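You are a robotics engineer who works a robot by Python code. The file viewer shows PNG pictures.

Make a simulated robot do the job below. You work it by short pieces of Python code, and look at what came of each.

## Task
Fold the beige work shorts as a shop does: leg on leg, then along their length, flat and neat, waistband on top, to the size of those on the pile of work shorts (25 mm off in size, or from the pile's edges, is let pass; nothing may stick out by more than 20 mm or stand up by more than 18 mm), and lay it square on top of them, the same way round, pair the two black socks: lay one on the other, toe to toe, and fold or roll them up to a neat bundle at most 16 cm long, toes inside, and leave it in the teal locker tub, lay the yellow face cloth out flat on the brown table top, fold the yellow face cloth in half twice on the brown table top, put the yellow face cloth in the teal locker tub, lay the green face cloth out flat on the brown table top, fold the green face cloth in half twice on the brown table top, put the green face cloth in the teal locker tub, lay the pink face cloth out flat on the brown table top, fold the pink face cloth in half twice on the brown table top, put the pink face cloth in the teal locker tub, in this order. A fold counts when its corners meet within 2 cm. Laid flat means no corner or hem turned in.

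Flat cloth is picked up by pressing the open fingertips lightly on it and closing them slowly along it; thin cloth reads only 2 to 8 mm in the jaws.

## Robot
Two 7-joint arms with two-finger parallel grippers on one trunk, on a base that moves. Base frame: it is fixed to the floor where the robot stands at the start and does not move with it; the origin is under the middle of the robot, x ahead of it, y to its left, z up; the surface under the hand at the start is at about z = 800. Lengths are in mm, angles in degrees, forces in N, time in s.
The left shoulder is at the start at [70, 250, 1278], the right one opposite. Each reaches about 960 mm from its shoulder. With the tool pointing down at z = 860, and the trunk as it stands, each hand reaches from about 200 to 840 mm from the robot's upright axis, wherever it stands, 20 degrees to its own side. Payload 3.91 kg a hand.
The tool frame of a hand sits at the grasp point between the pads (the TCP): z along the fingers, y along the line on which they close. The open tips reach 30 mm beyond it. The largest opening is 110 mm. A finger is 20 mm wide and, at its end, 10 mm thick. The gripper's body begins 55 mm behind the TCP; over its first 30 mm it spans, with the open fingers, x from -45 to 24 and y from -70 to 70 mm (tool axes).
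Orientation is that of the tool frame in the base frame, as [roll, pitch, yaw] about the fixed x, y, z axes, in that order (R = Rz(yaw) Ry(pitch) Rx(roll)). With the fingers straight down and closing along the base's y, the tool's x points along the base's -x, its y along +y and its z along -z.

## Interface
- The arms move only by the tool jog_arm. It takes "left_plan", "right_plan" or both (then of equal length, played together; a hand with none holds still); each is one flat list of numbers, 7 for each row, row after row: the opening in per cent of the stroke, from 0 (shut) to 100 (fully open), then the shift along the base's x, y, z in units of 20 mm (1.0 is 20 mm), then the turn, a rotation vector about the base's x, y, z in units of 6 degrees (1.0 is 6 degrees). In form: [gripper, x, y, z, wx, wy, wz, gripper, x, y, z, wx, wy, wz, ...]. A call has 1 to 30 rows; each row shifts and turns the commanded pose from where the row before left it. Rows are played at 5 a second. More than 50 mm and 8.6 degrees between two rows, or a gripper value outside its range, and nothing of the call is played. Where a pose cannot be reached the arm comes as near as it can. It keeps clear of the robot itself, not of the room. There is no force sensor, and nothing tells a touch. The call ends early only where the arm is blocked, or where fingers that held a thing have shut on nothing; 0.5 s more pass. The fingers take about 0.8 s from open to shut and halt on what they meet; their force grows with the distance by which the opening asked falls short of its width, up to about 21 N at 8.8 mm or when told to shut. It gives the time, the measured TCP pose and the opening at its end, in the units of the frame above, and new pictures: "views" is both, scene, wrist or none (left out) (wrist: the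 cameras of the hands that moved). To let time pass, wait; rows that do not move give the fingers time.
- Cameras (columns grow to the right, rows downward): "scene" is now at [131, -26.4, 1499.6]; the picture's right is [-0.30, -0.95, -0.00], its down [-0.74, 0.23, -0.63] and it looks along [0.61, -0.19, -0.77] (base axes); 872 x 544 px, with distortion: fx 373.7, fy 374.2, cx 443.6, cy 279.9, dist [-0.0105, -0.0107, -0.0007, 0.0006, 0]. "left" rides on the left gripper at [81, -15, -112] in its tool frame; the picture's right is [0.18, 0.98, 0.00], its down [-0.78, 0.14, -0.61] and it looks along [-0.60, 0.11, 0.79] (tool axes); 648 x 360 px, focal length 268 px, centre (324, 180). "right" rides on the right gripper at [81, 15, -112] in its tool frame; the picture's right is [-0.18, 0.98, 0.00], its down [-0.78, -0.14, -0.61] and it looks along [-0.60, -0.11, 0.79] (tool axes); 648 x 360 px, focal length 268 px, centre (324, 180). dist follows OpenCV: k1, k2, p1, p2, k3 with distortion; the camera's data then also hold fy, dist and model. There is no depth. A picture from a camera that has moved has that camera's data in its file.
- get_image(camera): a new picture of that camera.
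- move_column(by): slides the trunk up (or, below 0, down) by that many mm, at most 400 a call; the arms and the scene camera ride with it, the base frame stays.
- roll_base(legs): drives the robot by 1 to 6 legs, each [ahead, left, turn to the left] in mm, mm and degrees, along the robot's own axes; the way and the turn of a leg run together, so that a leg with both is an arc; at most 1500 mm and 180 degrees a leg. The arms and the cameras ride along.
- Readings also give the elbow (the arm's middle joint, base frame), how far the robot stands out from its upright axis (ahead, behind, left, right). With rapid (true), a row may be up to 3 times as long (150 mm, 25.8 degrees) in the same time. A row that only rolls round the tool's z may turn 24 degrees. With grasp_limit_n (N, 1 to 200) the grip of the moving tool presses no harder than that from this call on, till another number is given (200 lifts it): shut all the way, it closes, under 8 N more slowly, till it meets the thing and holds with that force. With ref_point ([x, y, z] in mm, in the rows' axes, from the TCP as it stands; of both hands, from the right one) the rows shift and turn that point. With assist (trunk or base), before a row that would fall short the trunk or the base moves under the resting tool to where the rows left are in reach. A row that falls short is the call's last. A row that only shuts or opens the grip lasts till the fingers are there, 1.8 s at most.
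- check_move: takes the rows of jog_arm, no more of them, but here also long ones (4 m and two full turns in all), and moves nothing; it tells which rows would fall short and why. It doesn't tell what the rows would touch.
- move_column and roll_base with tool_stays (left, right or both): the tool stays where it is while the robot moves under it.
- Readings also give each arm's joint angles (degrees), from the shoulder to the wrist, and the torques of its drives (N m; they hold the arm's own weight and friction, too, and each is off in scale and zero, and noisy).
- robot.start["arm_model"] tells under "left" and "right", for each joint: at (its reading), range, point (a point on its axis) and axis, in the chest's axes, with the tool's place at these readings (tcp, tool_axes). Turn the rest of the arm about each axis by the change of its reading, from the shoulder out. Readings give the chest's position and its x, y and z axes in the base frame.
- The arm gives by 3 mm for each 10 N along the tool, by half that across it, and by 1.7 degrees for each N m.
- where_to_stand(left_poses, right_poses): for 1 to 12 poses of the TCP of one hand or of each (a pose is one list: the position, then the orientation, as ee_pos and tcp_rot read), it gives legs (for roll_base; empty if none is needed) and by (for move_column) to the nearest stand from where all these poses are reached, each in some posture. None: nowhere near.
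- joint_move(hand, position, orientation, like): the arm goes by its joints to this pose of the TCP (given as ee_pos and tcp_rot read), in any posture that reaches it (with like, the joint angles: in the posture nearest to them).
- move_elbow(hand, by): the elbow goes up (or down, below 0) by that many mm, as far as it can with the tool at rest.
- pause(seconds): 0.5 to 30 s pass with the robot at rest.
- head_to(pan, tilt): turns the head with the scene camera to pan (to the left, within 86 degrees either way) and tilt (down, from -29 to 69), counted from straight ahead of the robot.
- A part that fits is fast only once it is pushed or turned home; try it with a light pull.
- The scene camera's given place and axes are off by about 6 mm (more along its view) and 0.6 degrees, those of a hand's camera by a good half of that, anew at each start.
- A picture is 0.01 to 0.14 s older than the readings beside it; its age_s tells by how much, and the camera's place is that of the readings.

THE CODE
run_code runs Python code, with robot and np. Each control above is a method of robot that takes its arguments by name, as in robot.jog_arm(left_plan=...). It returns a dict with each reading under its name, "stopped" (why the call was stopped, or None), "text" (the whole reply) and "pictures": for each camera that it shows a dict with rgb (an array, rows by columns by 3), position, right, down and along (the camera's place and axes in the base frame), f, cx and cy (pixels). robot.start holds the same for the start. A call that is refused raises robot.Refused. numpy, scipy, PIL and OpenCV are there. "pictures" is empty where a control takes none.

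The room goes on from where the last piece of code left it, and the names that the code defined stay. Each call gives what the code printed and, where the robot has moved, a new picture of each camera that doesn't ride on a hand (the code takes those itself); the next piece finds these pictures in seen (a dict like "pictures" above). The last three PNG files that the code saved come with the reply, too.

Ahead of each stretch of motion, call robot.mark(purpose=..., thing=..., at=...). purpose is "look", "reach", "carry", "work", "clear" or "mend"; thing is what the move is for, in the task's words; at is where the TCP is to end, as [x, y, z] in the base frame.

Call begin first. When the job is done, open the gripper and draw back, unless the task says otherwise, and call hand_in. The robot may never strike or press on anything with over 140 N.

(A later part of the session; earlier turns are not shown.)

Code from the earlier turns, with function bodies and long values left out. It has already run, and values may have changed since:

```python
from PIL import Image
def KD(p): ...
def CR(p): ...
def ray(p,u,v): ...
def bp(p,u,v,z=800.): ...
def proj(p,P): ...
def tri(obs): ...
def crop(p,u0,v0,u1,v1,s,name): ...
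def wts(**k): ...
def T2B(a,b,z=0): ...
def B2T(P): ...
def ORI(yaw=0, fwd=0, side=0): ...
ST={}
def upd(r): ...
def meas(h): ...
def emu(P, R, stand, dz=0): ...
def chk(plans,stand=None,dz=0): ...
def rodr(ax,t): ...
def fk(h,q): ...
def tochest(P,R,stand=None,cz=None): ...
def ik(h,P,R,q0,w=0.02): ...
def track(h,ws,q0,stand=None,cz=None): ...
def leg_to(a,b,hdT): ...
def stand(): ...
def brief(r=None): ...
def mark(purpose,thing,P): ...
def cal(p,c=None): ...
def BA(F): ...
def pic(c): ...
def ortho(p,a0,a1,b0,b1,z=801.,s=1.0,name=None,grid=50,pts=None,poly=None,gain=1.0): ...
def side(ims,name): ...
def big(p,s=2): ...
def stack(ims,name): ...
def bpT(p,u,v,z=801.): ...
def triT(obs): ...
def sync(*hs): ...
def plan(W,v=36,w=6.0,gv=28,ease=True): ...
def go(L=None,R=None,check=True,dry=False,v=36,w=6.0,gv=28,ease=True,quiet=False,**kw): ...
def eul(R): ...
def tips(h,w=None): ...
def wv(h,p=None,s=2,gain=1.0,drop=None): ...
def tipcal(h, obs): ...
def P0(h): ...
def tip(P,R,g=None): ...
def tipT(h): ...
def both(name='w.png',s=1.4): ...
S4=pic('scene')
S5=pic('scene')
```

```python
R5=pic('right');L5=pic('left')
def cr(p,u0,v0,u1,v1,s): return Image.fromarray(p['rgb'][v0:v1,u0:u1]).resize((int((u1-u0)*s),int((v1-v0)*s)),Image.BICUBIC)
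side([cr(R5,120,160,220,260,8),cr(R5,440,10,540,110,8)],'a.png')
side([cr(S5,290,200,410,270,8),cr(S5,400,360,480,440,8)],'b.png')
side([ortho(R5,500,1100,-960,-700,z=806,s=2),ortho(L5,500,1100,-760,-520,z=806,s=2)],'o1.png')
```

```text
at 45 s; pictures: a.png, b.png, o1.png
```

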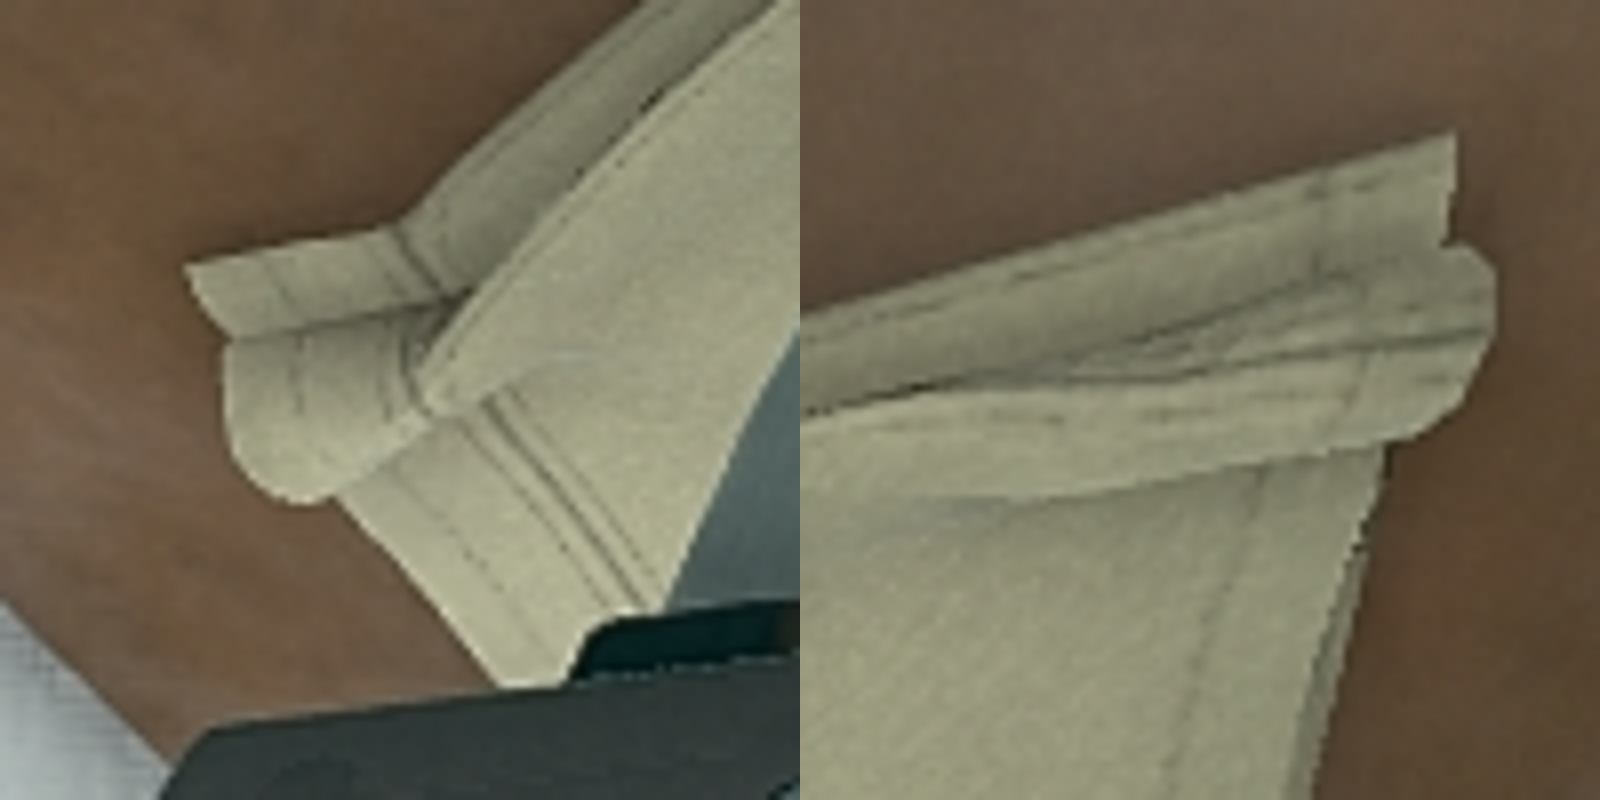

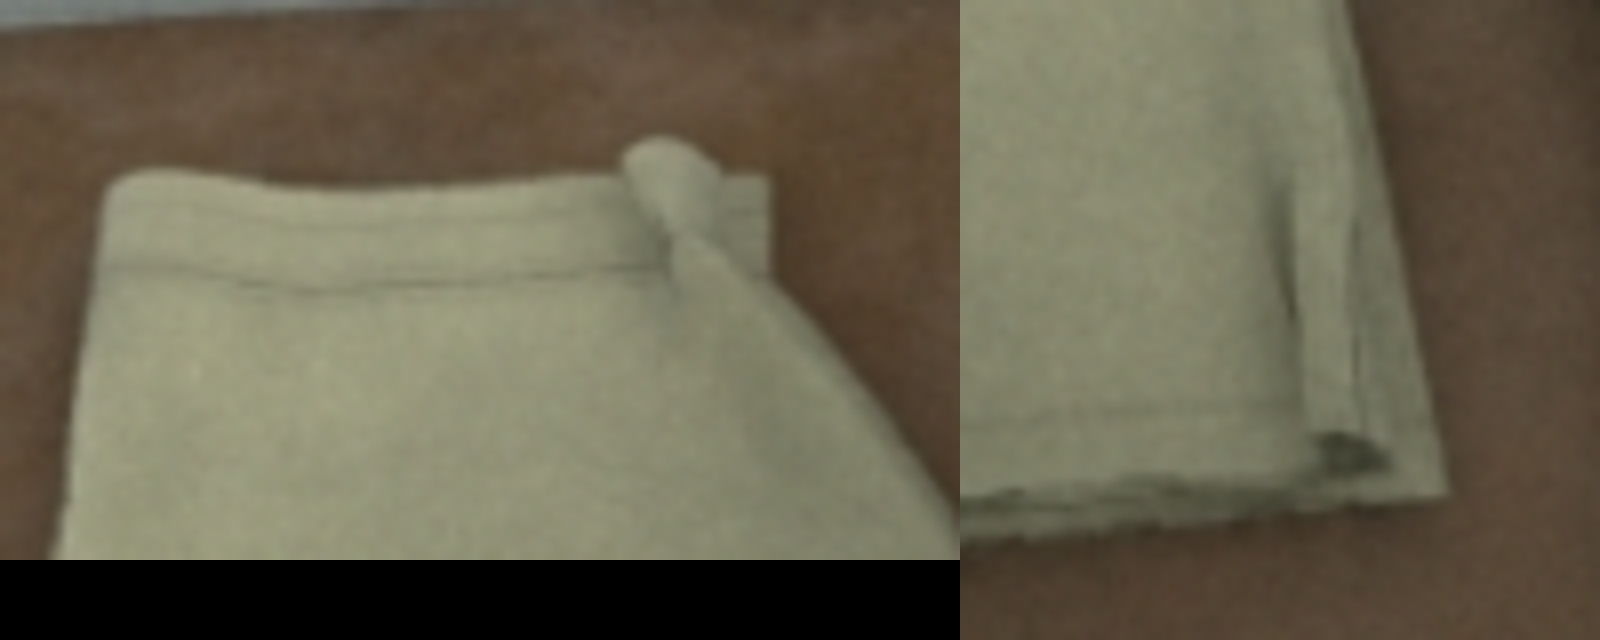

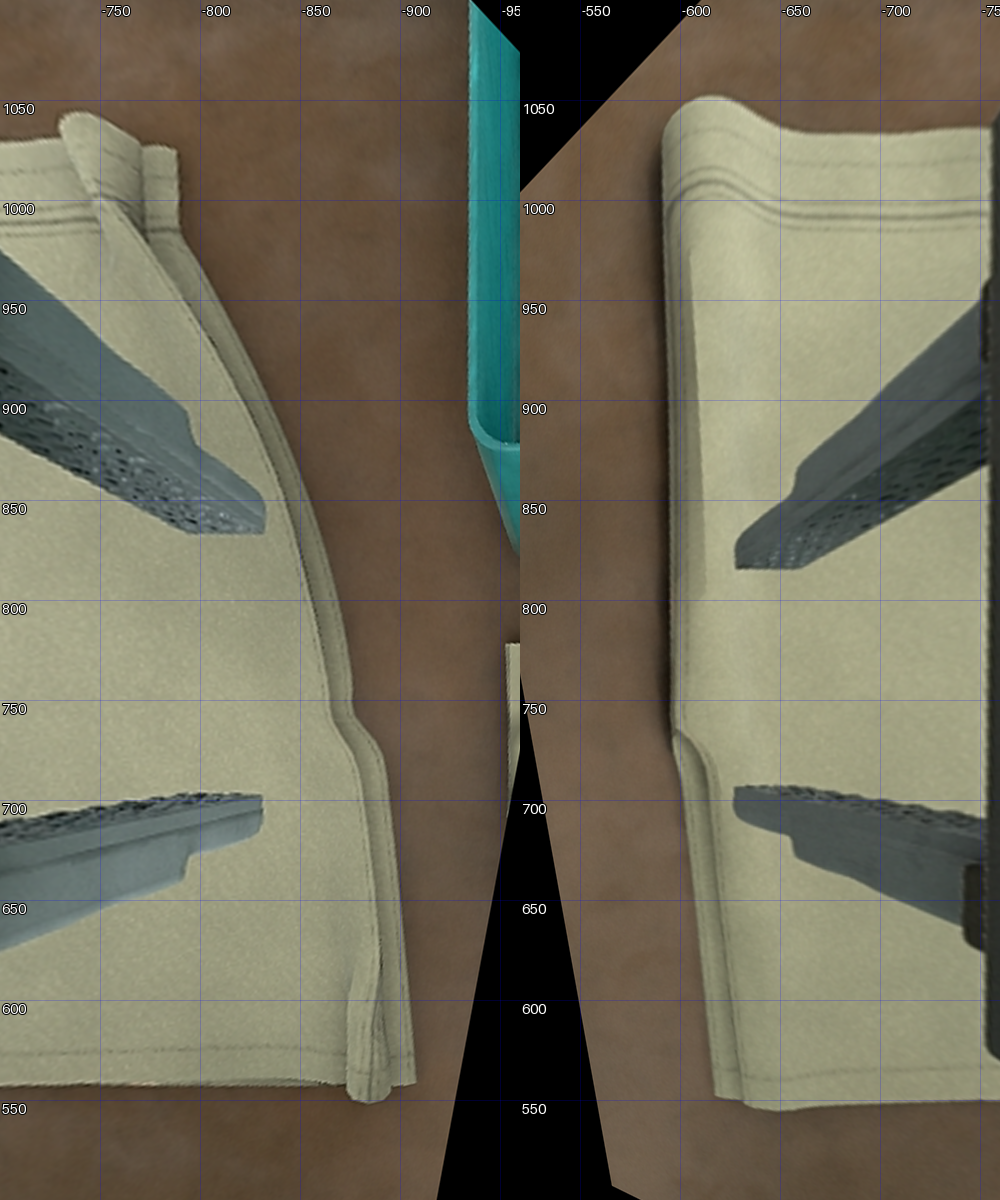

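```python
mark('reach','beige work shorts, ends of the cross fold',T2B(751,-622,832))
go(L=[((751,-620,870),None,None),((751,-622,838),None,None)],R=[((751,-848,880),None,None),((751,-843,838),None,None)],v=[36,16])
go(L=[((751,-622,830),None,None)],R=[((751,-843,830),None,None)],v=5)
a1=[big(pic('left'),1.4),big(pic('right'),1.4)]
mark('work','pinch the beige work shorts along the cross fold',T2B(751,-622,832))
go(L=[(None,None,16)],R=[(None,None,16)],gv=6,ease=False)
go(L=[(None,None,0)],R=[(None,None,0)])
def grid4(ims,name,n=2):
    w=max(i.width for i in ims);h=max(i.height for i in ims);I=Image.new('RGB',(w*n,h*((len(ims)+n-1)//n)))
    for k,i in enumerate(ims): I.paste(i,(w*(k%n),h*(k//n)))
    I.save(name)
grid4(a1+[big(pic('left'),1.4),big(pic('right'),1.4)],'w.png')
```

```text
left 6 rows T [ 750.5 -621.   837.5] lag [-0.5  1.  -0.5] rot 0.1 w 64.0 q [  88   33 -114  100   83  -66  -31]
right 6 rows T [ 750.5 -842.1  837.7] lag [-0.5  0.9 -0.3] rot 0.3 w 63.6 q [  85   26 -111  102   80  -68   -1]
left 2 rows T [ 751.3 -621.3  834.3] lag [0.3 0.7 4.3] rot 0.2 w 64.0 q [  87   33 -114   99   83  -66  -31]
right 2 rows T [ 750.2 -842.4  832.2] lag [-0.8  0.6  2.2] rot 0.4 w 63.6 q [  84   25 -111  102   80  -68   -1]
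left 8 rows T [ 751.3 -622.3  834.6] lag [ 0.3 -0.3  4.6] rot 0.2 w 16.4 q [  87   33 -113   99   83  -66  -31]
right 8 rows T [ 750.2 -842.   832.8] lag [-0.8  1.   2.8] rot 0.3 w 17.2 q [  84   25 -111  102   80  -68   -1]
left 1 rows T [ 751.6 -622.   834.6] lag [ 0.6 -0.   4.6] rot 0.4 w 9.4 q [  87   33 -113   99   83  -65  -31]
right 1 rows T [ 750.7 -841.8  833.2] lag [-0.3  1.2  3.2] rot 0.1 w 8.6 q [  85   25 -111  102   80  -68   -1]
at 52 s; pictures: scene, w.png
```

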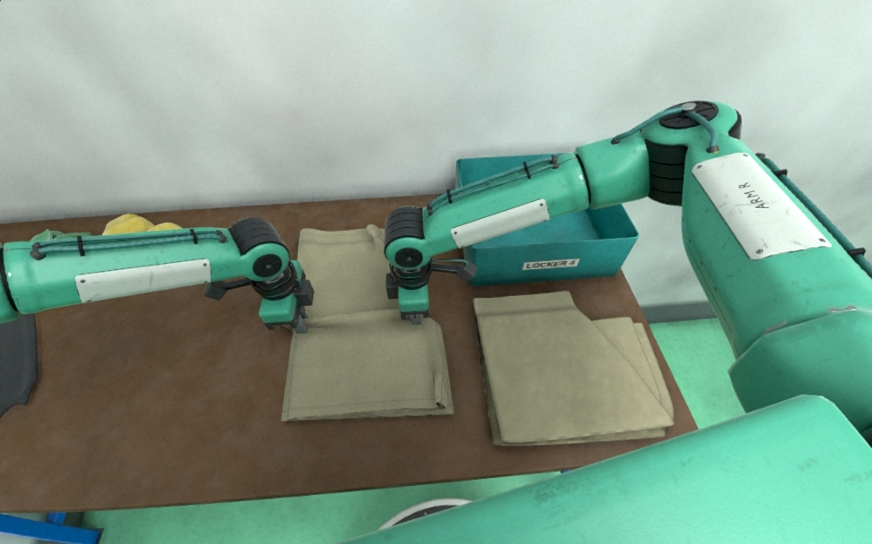

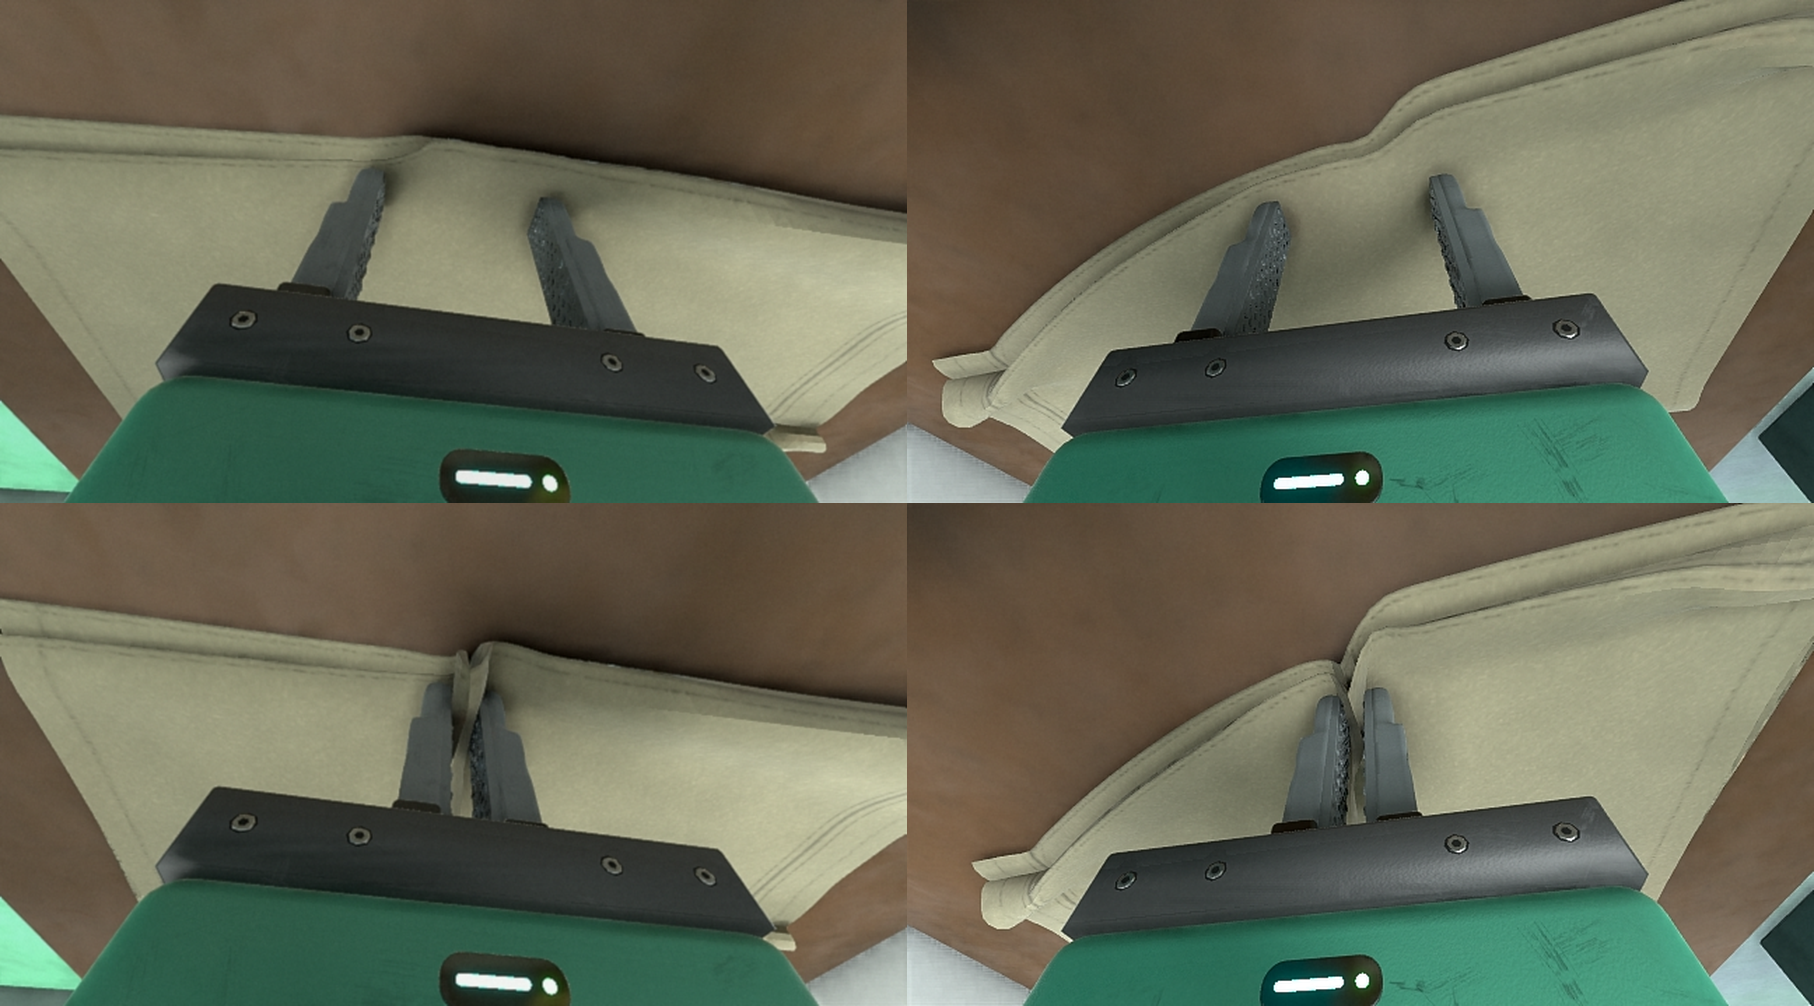

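```python
def WS(ws): return [(T2B(*P),R) for P,R,g in ws]
bl,br=-622-363,-842-363
for st,cz in (((90,-1095,0),1208),((90,-1095,0),1300),((130,-1095,0),1300)):
    print(st,cz)
    Lw=[tip((790,bl,1085),ORI(-90,10)),tip((660,bl,965),ORI(-90,30)),tip((527,bl,842),ORI(-90,55))]
    Rw=[tip((790,br,1085),ORI(90,10)),tip((660,br,965),ORI(90,30)),tip((527,br,842),ORI(90,55))]
    track('left',WS(Lw),ST['left_joint angles'],st,cz);track('right',WS(Rw),ST['right_joint angles'],st,cz)
    chk({'left':WS(Lw),'right':WS(Rw)},st,cz-1208)
```

```text
(90, -1095, 0) 1208
left [ 785. -985. 1115.] q [ 106.   24. -101.   80.   97.  -83.  -35.] err 0.0 elbow [426. 399.  99.] wrist [658. 110.  94.]
left [ 645. -985.  991.] q [  95.   35. -104.  120.   57.  -77.    1.] err 0.0 elbow [403. 468.  24.] wrist [456. 110. -52.]
left [ 502. -985.  859.] q [  72.   28. -125.  135.   -1. -102.   30.] err 0.0 elbow [ 404.  428. -124.] wrist [ 253.  110. -240.]
right [  785. -1205.  1115.] q [103.  25. -97.  80.  94. -85. -35.] err 0.0 elbow [ 427. -400.   86.] wrist [ 658. -110.   94.]
right [  645. -1205.   991.] q [  92.   37. -101.  121.   56.  -79.   -0.] err 0.0 elbow [ 399. -471.   10.] wrist [ 456. -110.  -52.]
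right [  502. -1205.   859.] q [  69.   30. -122.  135.   -3. -102.   27.] err 0.0 elbow [ 393. -436. -134.] wrist [ 253. -110. -240.]
every row is in reach
(90, -1095, 0) 1300
left [ 785. -985. 1115.] q [  99.   24. -104.   82.   92.  -75.  -33.] err 0.0 elbow [434. 400.  56.] wrist [658. 110.   2.]
left [ 645. -985.  991.] q [  85.   34. -108.  117.   45.  -73.    4.] err 0.0 elbow [407. 460. -35.] wrist [ 456.  110. -144.]
left [ 502. -985.  859.] q [  61.   28. -126.  122.  -11.  -96.   31.] err 0.0 elbow [ 378.  426. -183.] wrist [ 253.  110. -332.]
right [  785. -1205.  1115.] q [  97.   25. -102.   82.   90.  -77.  -33.] err 0.0 elbow [ 433. -402.   46.] wrist [ 658. -110.    2.]
right [  645. -1205.   991.] q [  83.   35. -106.  117.   45.  -74.    3.] err 0.0 elbow [ 401. -463.  -45.] wrist [ 456. -110. -144.]
right [  502. -1205.   859.] q [  59.   30. -124.  123.  -12.  -95.   29.] err 0.0 elbow [ 367. -432. -189.] wrist [ 253. -110. -332.]
every row is in reach
(130, -1095, 0) 1300
left [ 785. -985. 1115.] q [ 101.   28. -105.   91.   90.  -75.  -27.] err 0.0 elbow [425. 420.  62.] wrist [618. 110.   2.]
left [ 645. -985.  991.] q [  85.   35. -110.  123.   43.  -76.    9.] err 0.0 elbow [405. 464. -35.] wrist [ 416.  110. -144.]
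left [ 502. -985.  859.] q [  60.   25. -131.  125.  -12. -102.   34.] err 0.0 elbow [ 380.  410. -193.] wrist [ 213.  110. -332.]
right [  785. -1205.  1115.] q [  99.   28. -102.   91.   89.  -77.  -27.] err 0.0 elbow [ 424. -422.   52.] wrist [ 618. -110.    2.]
right [  645. -1205.   991.] q [  83.   36. -108.  123.   42.  -77.    8.] err 0.0 elbow [ 399. -466.  -45.] wrist [ 416. -110. -144.]
right [  502. -1205.   859.] q [  59.   27. -129.  126.  -14. -101.   32.] err 0.0 elbow [ 370. -418. -198.] wrist [ 213. -110. -332.]
every row is in reach
at 52 s; pictures: scene
```

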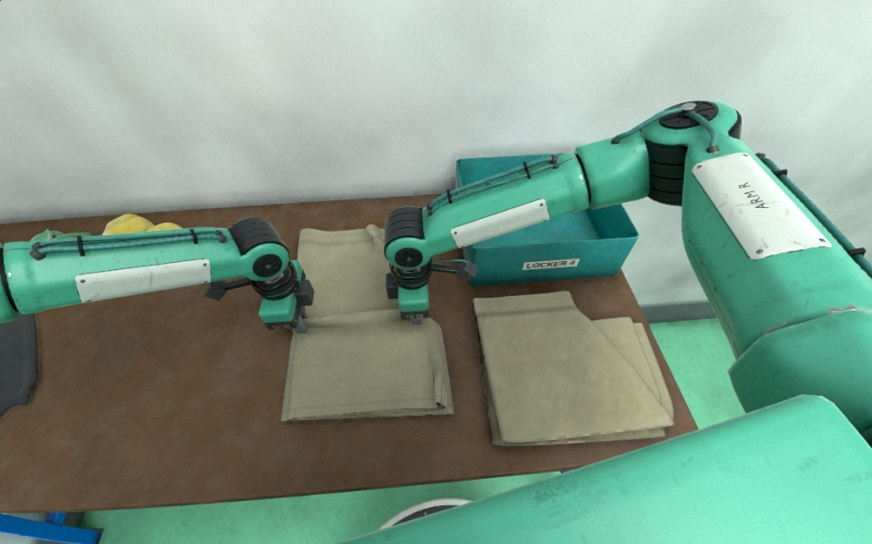

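```python
mark('work','fold the beige work shorts along their length',T2B(765,-622,1125))
go(L=[((753,-622,900),None,None),((765,-622,1125),None,None)],R=[((753,-843,900),None,None),((765,-843,1125),None,None)],v=[18,28])
both()
```

```text
left 12 rows T [ 765.  -621.2 1124.2] lag [ 0.   0.8 -0.8] rot 0.2 w 9.0 q [ 110   36 -100  101  106  -88  -36]
right 12 rows T [ 765.3 -843.  1124.4] lag [ 0.3 -0.  -0.6] rot 0.3 w 8.2 q [108  29 -96 104 106 -89  -6]
at 55 s; pictures: scene, w.png
```

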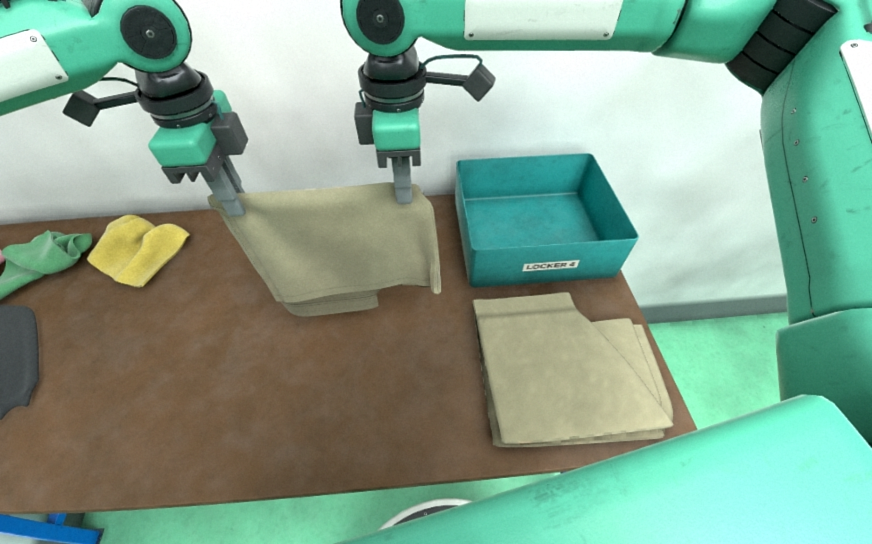

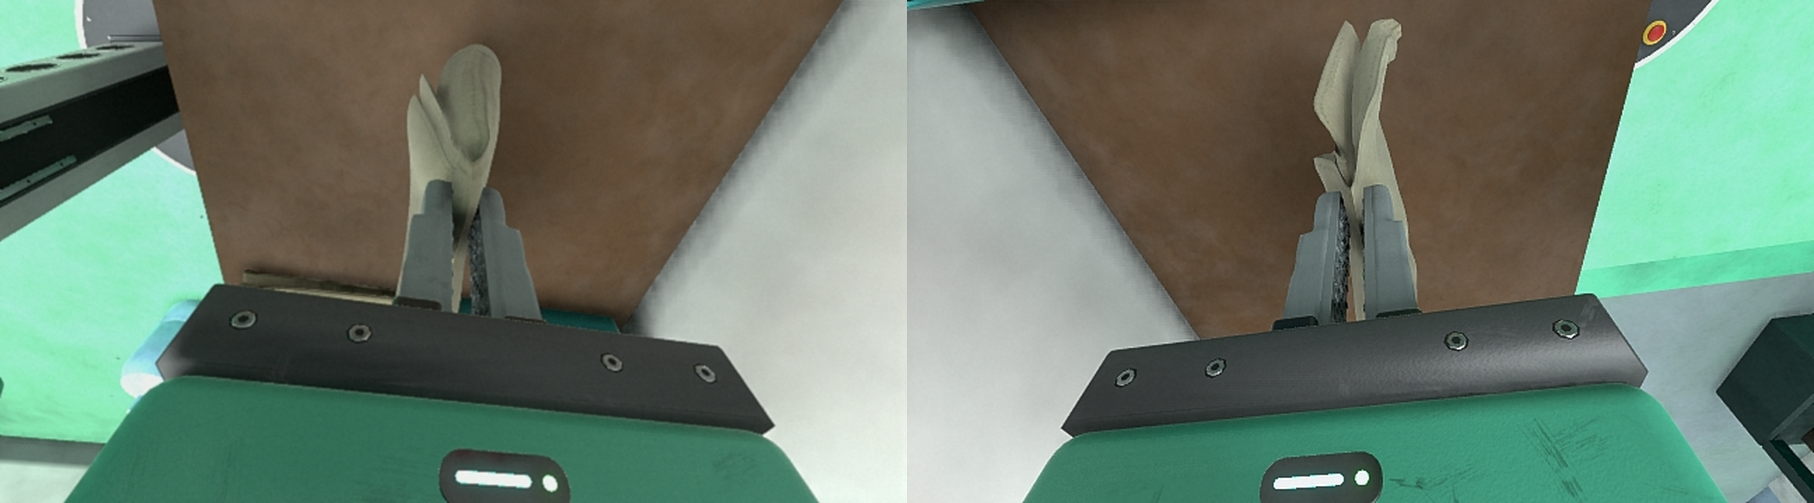

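```python
mark('carry','beige work shorts to the pile',T2B(690,-960,1125))
r=upd(robot.roll_base(legs=[leg_to(110,-1095,0)]));brief(r);sync()
both()
```

```text
left T [ 684.4 -958.8 1124.9] dir [ 0. -0. -1.] w 9.0 q [ 110.   36. -100.  101.  106.  -88.  -36.]
right T [  647.3 -1176.4  1125. ] dir [-0.  0. -1.] w 8.2 q [108.  29. -95. 104. 106. -89.  -6.]
t 57.7 stand [  105.4 -1103.9     0. ] chest z 1209.0
at 58 s; pictures: scene, w.png
```

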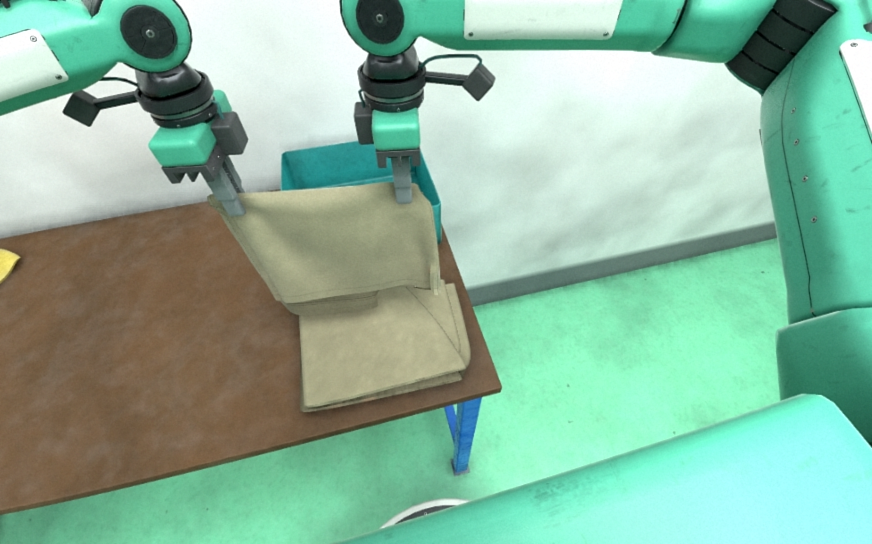

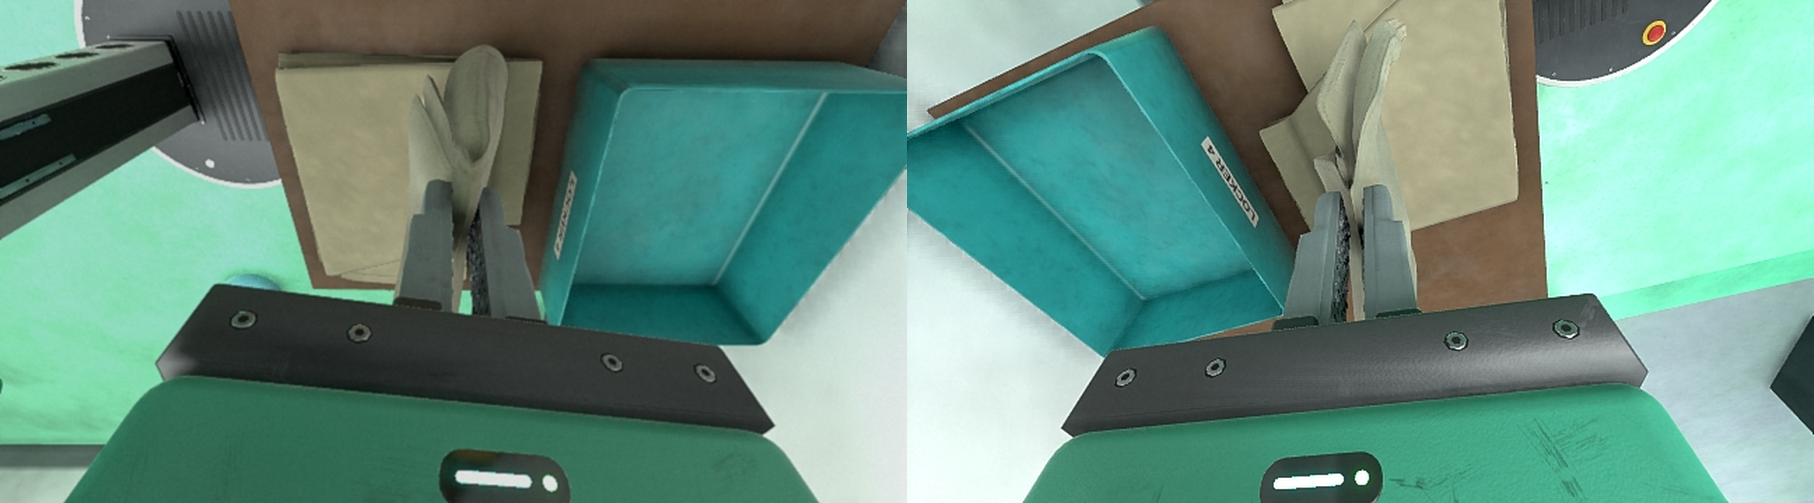

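```python
bl,br=-983,-1204
mark('carry','beige work shorts onto the pile',T2B(680,bl,1000))
go(L=[tip((750,-975,1095),ORI(-94,4)),tip((786,bl,1078),ORI(-90,10))],R=[tip((735,-1195,1095),ORI(86,4)),tip((786,br,1078),ORI(90,10))],v=[26,14])
go(L=[tip((690,bl,978),ORI(-90,26))],R=[tip((690,br,978),ORI(90,26))],v=20)
both()
```

```text
left 8 rows T [ 780.4 -981.8 1106.6] lag [-0.4  1.2 -0.9] rot 0.1 w 8.6 q [ 107   28 -102   88   96  -81  -32]
right 8 rows T [  781.3 -1203.2  1106.6] lag [ 0.5  0.8 -0.9] rot 0.3 w 8.2 q [104  26 -97  86  94 -85 -30]
left 8 rows T [ 677.2 -981.6 1004.1] lag [ 0.4  1.4 -0.9] rot 0.3 w 8.6 q [ 103   36 -110  118   67  -71   -2]
right 8 rows T [  677.1 -1202.9  1005. ] lag [0.3 1.1 0. ] rot 0.4 w 7.8 q [ 100   34 -106  117   66  -74   -2]
at 62 s; pictures: scene, w.png
```

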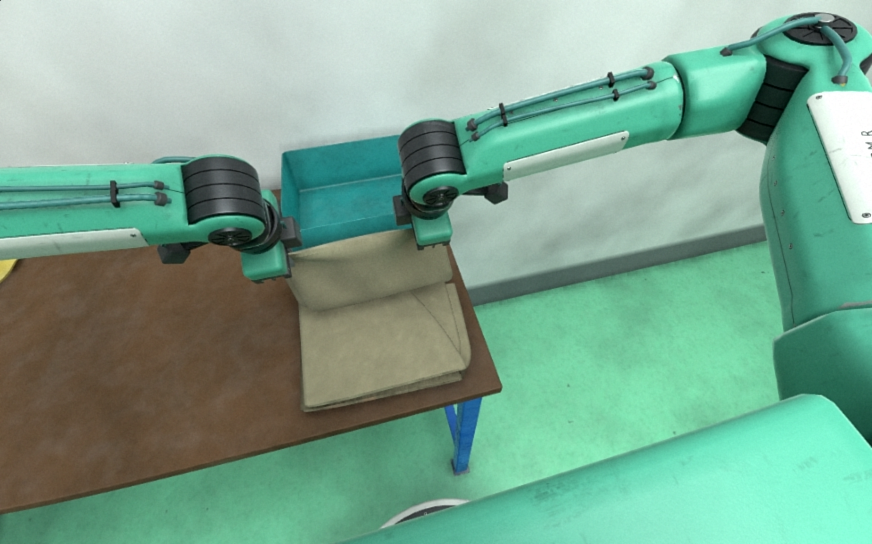

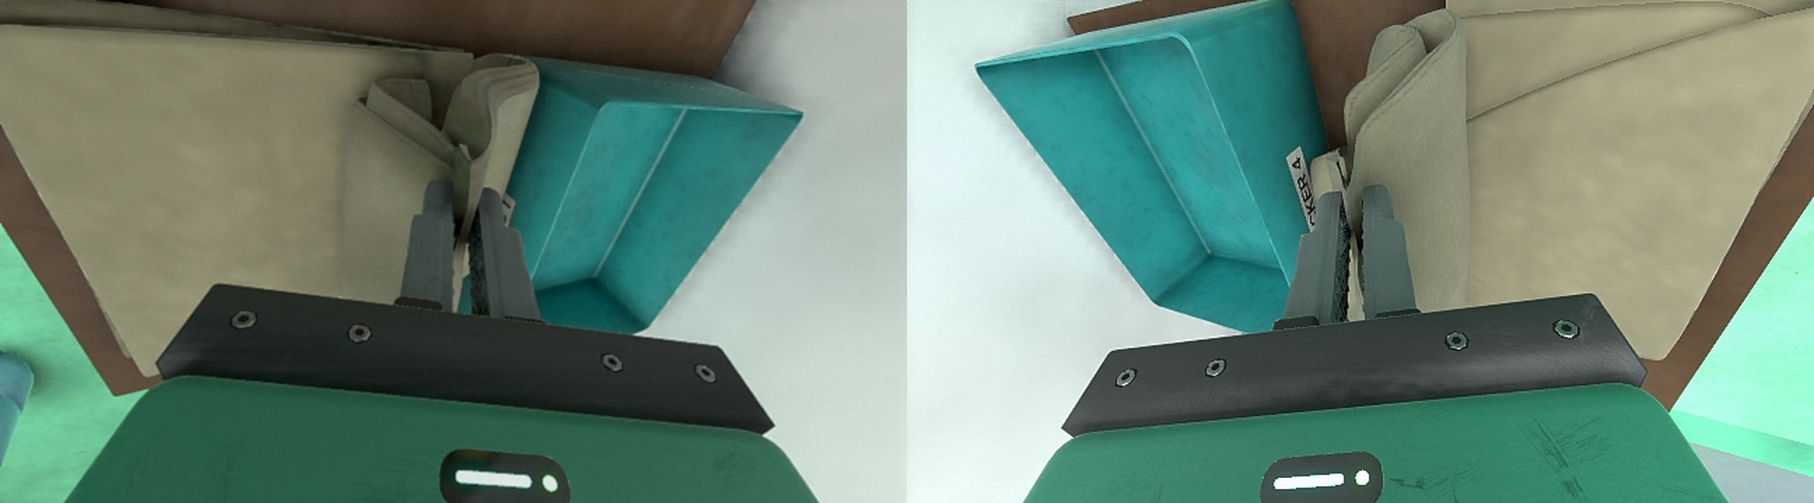

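```python
mark('carry','beige work shorts onto the pile',T2B(505,bl,862))
go(L=[tip((600,bl,892),ORI(-90,43)),tip((536,bl,845),ORI(-90,55))],R=[tip((600,br,892),ORI(90,43)),tip((536,br,845),ORI(90,55))],v=[20,15])
L6=pic('left');R6=pic('right');S6=pic('scene')
side([big(L6,1.4),big(R6,1.4)],'w.png')
PILE=[(771,-953),(771,-1147),(700,-1168),(701,-1262),(500,-1237),(500,-955)]
ortho(S6,440,860,-1330,-900,z=836,s=3,name='o1.png',poly=PILE)
```

```text
left 13 rows T [ 511.6 -981.8  861.5] lag [ 0.2  1.2 -0.7] rot 0.1 w 8.2 q [  75   27 -130  137   -1 -104   35]
right 13 rows T [  511.8 -1203.    862.3] lag [0.3 1.  0.1] rot 0.1 w 7.4 q [  75   23 -129  136    2 -105   36]
at 65 s; pictures: scene, w.png, o1.png
```

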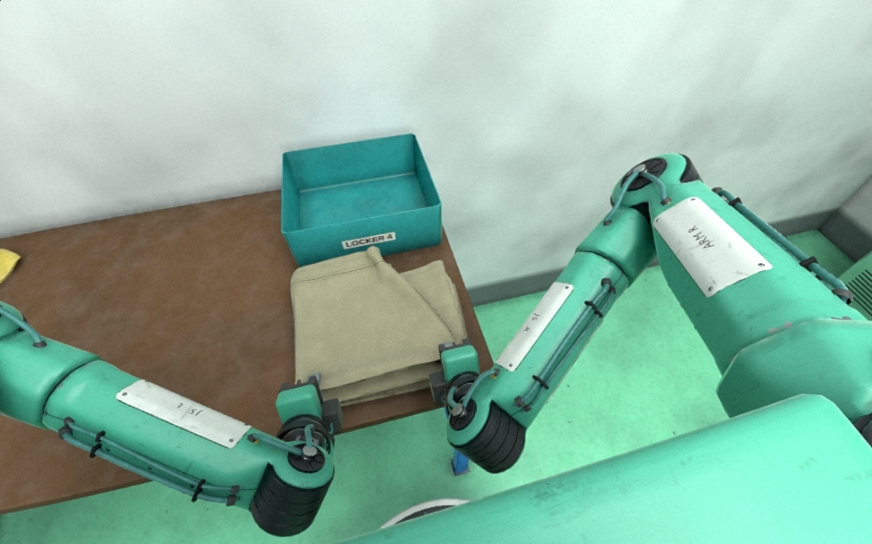

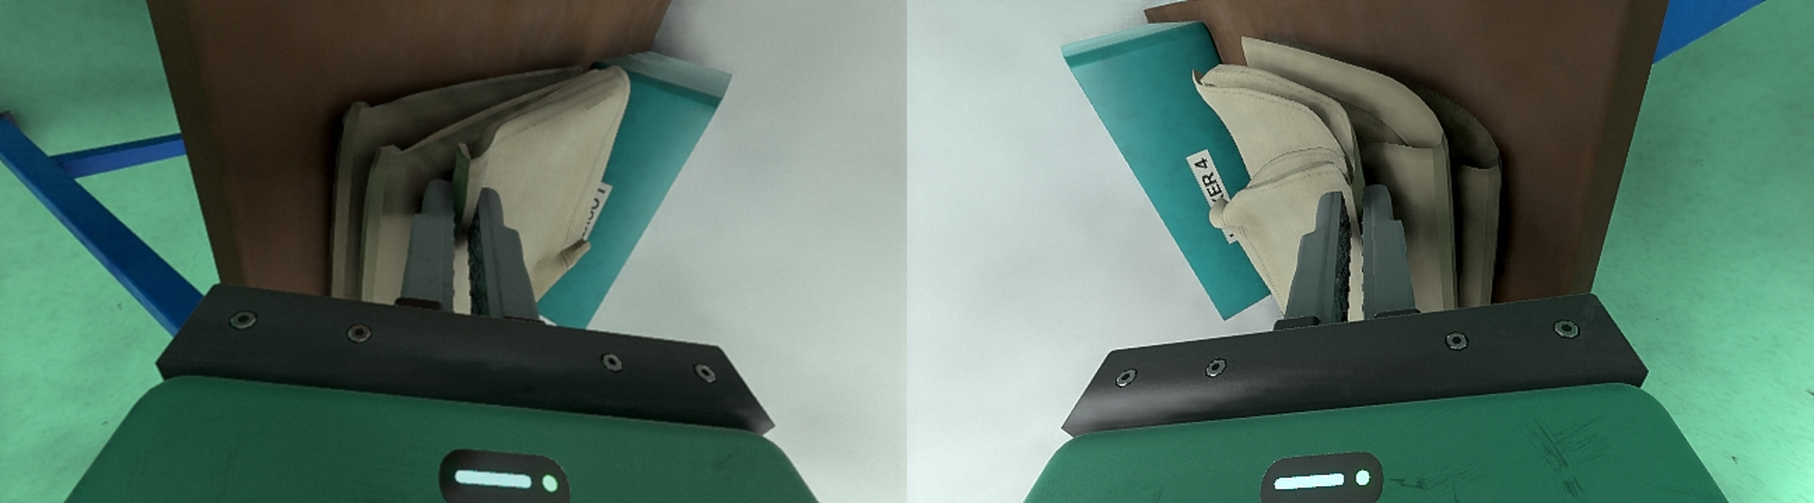

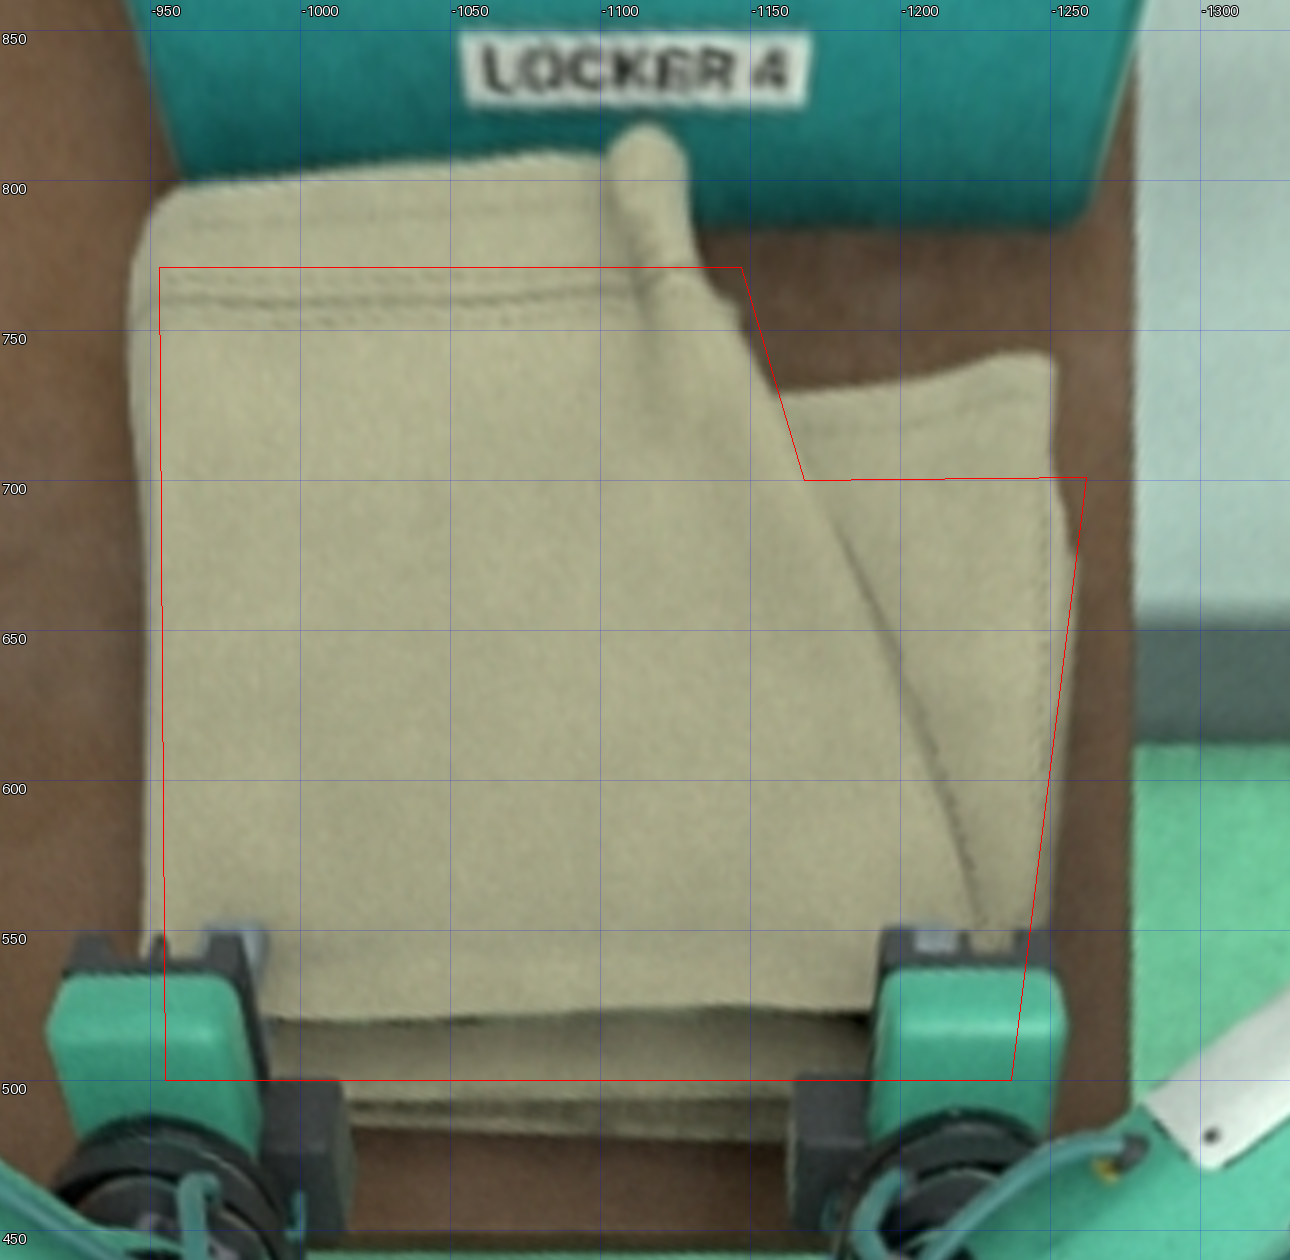

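```python
mark('carry','beige work shorts onto the pile',T2B(490,bl,860))
bl,br=-986,-1207
go(L=[tip((517,bl,843),ORI(-90,55))],R=[tip((515,br,843),ORI(90,55))],v=7)
L6=pic('left');R6=pic('right');S6=pic('scene')
side([big(L6,1.4),big(R6,1.4)],'w.png')
ortho(S6,440,860,-1330,-900,z=840,s=3,name='o1.png',poly=PILE)
```

```text
left 4 rows T [ 493.1 -984.8  860.7] lag [0.7 1.2 0.5] rot 0.2 w 8.2 q [  68   29 -125  138   -6 -106   28]
right 4 rows T [  491.2 -1206.2   860.3] lag [0.7 0.8 0.1] rot 0.2 w 7.4 q [  74   23 -131  137    0 -108   37]
at 66 s; pictures: scene, w.png, o1.png
```

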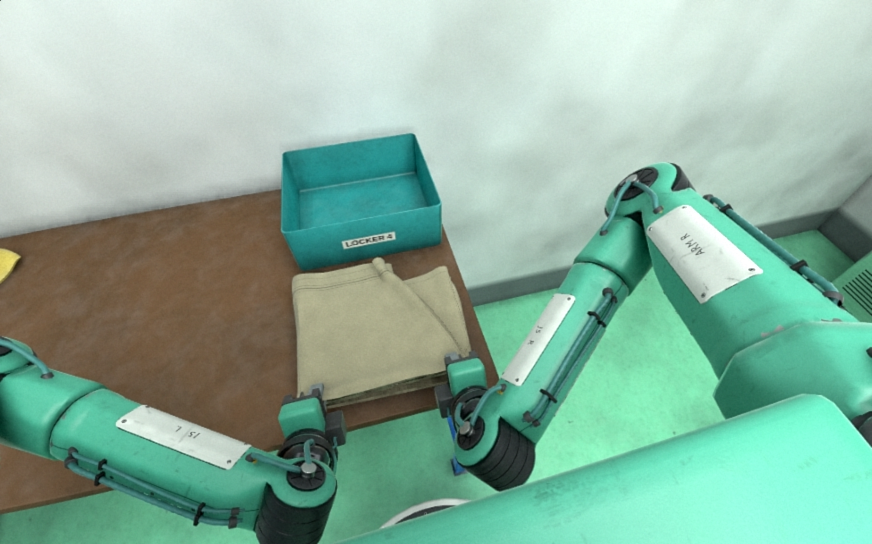

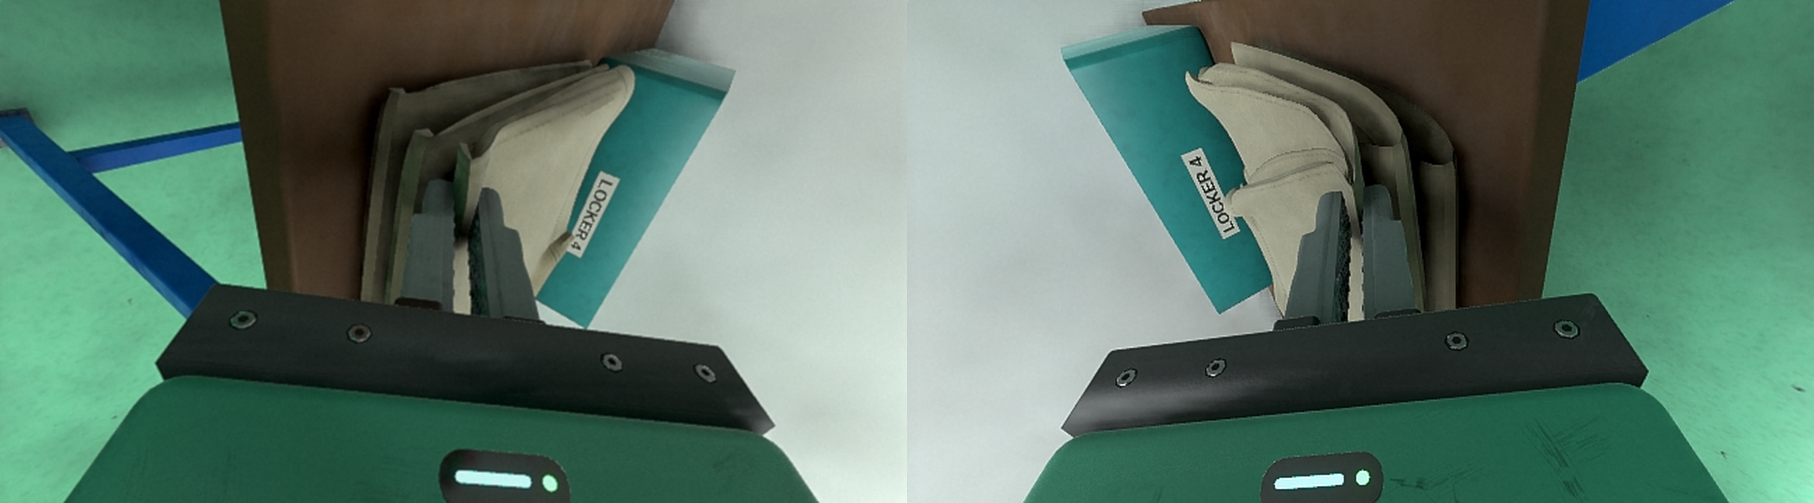

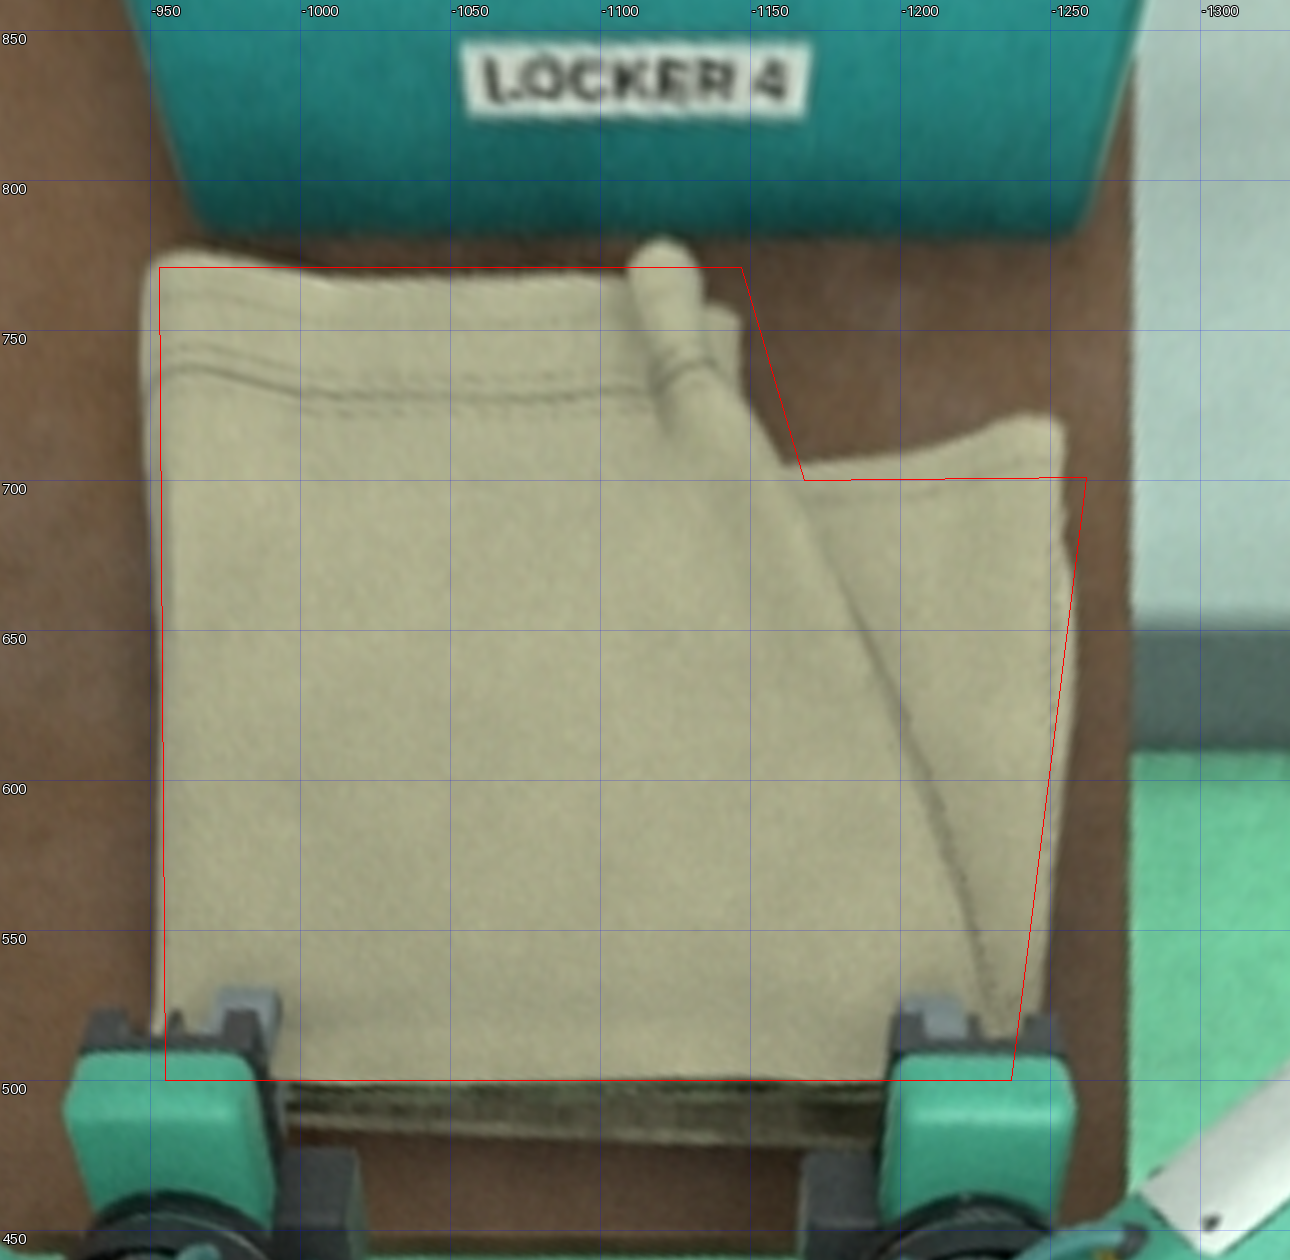

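```python
mark('clear','beige work shorts',T2B(445,bl,900))
go(L=[tip((521,bl,849),ORI(-90,55),24),tip((490,bl,851),ORI(-90,55),28),tip((470,bl,880),ORI(-90,48),34)],
   R=[tip((519,br,849),ORI(90,55),24),tip((488,br,851),ORI(90,55),28),tip((470,br,880),ORI(90,48),34)],v=[10,12,20],gv=8)
L7=pic('left');R7=pic('right');S7=pic('scene')
stack([big(L7,2),big(R7,2)],'w.png')
ortho(S7,440,860,-1330,-900,z=840,s=3,name='o1.png',poly=PILE)
cr(S7,270,230,500,430,6).save('c.png')
```

```text
8 rows; CHECK: left hand would fall short: row 8 (row 8: joint 4 at its end (1 is at the shoulder); short by 19.0 mm and 4.0 degrees; the last pose is in reach with the trunk moved by 50.0 mm; with assist the robot looks for a place from which the rows are in reach)
right hand would fall short: row 8 (row 8: joint 4, 6 at its end (1 is at the shoulder); short by 14.0 mm and 3.0 degrees; the last pose is in reach with the trunk moved by 50.0 mm; with assist the robot looks for a place from which the rows are in reach)
Traceback (most recent call last):
  File "code28", line 3, in <module>
    go(L=[tip((521,bl,849),ORI(-90,55),24),tip((490,bl,851),ORI(-90,55),28),tip((470,bl,880),ORI(-90,48),34)],
    ~~^^^^^^^^^^^^^^^^^^^^^^^^^^^^^^^^^^^^^^^^^^^^^^^^^^^^^^^^^^^^^^^^^^^^^^^^^^^^^^^^^^^^^^^^^^^^^^^^^^^^^^^^
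  File "code11", line 38, in go
    raise RuntimeError('not moved')
RuntimeError: not moved
at 66 s; pictures: scene
```

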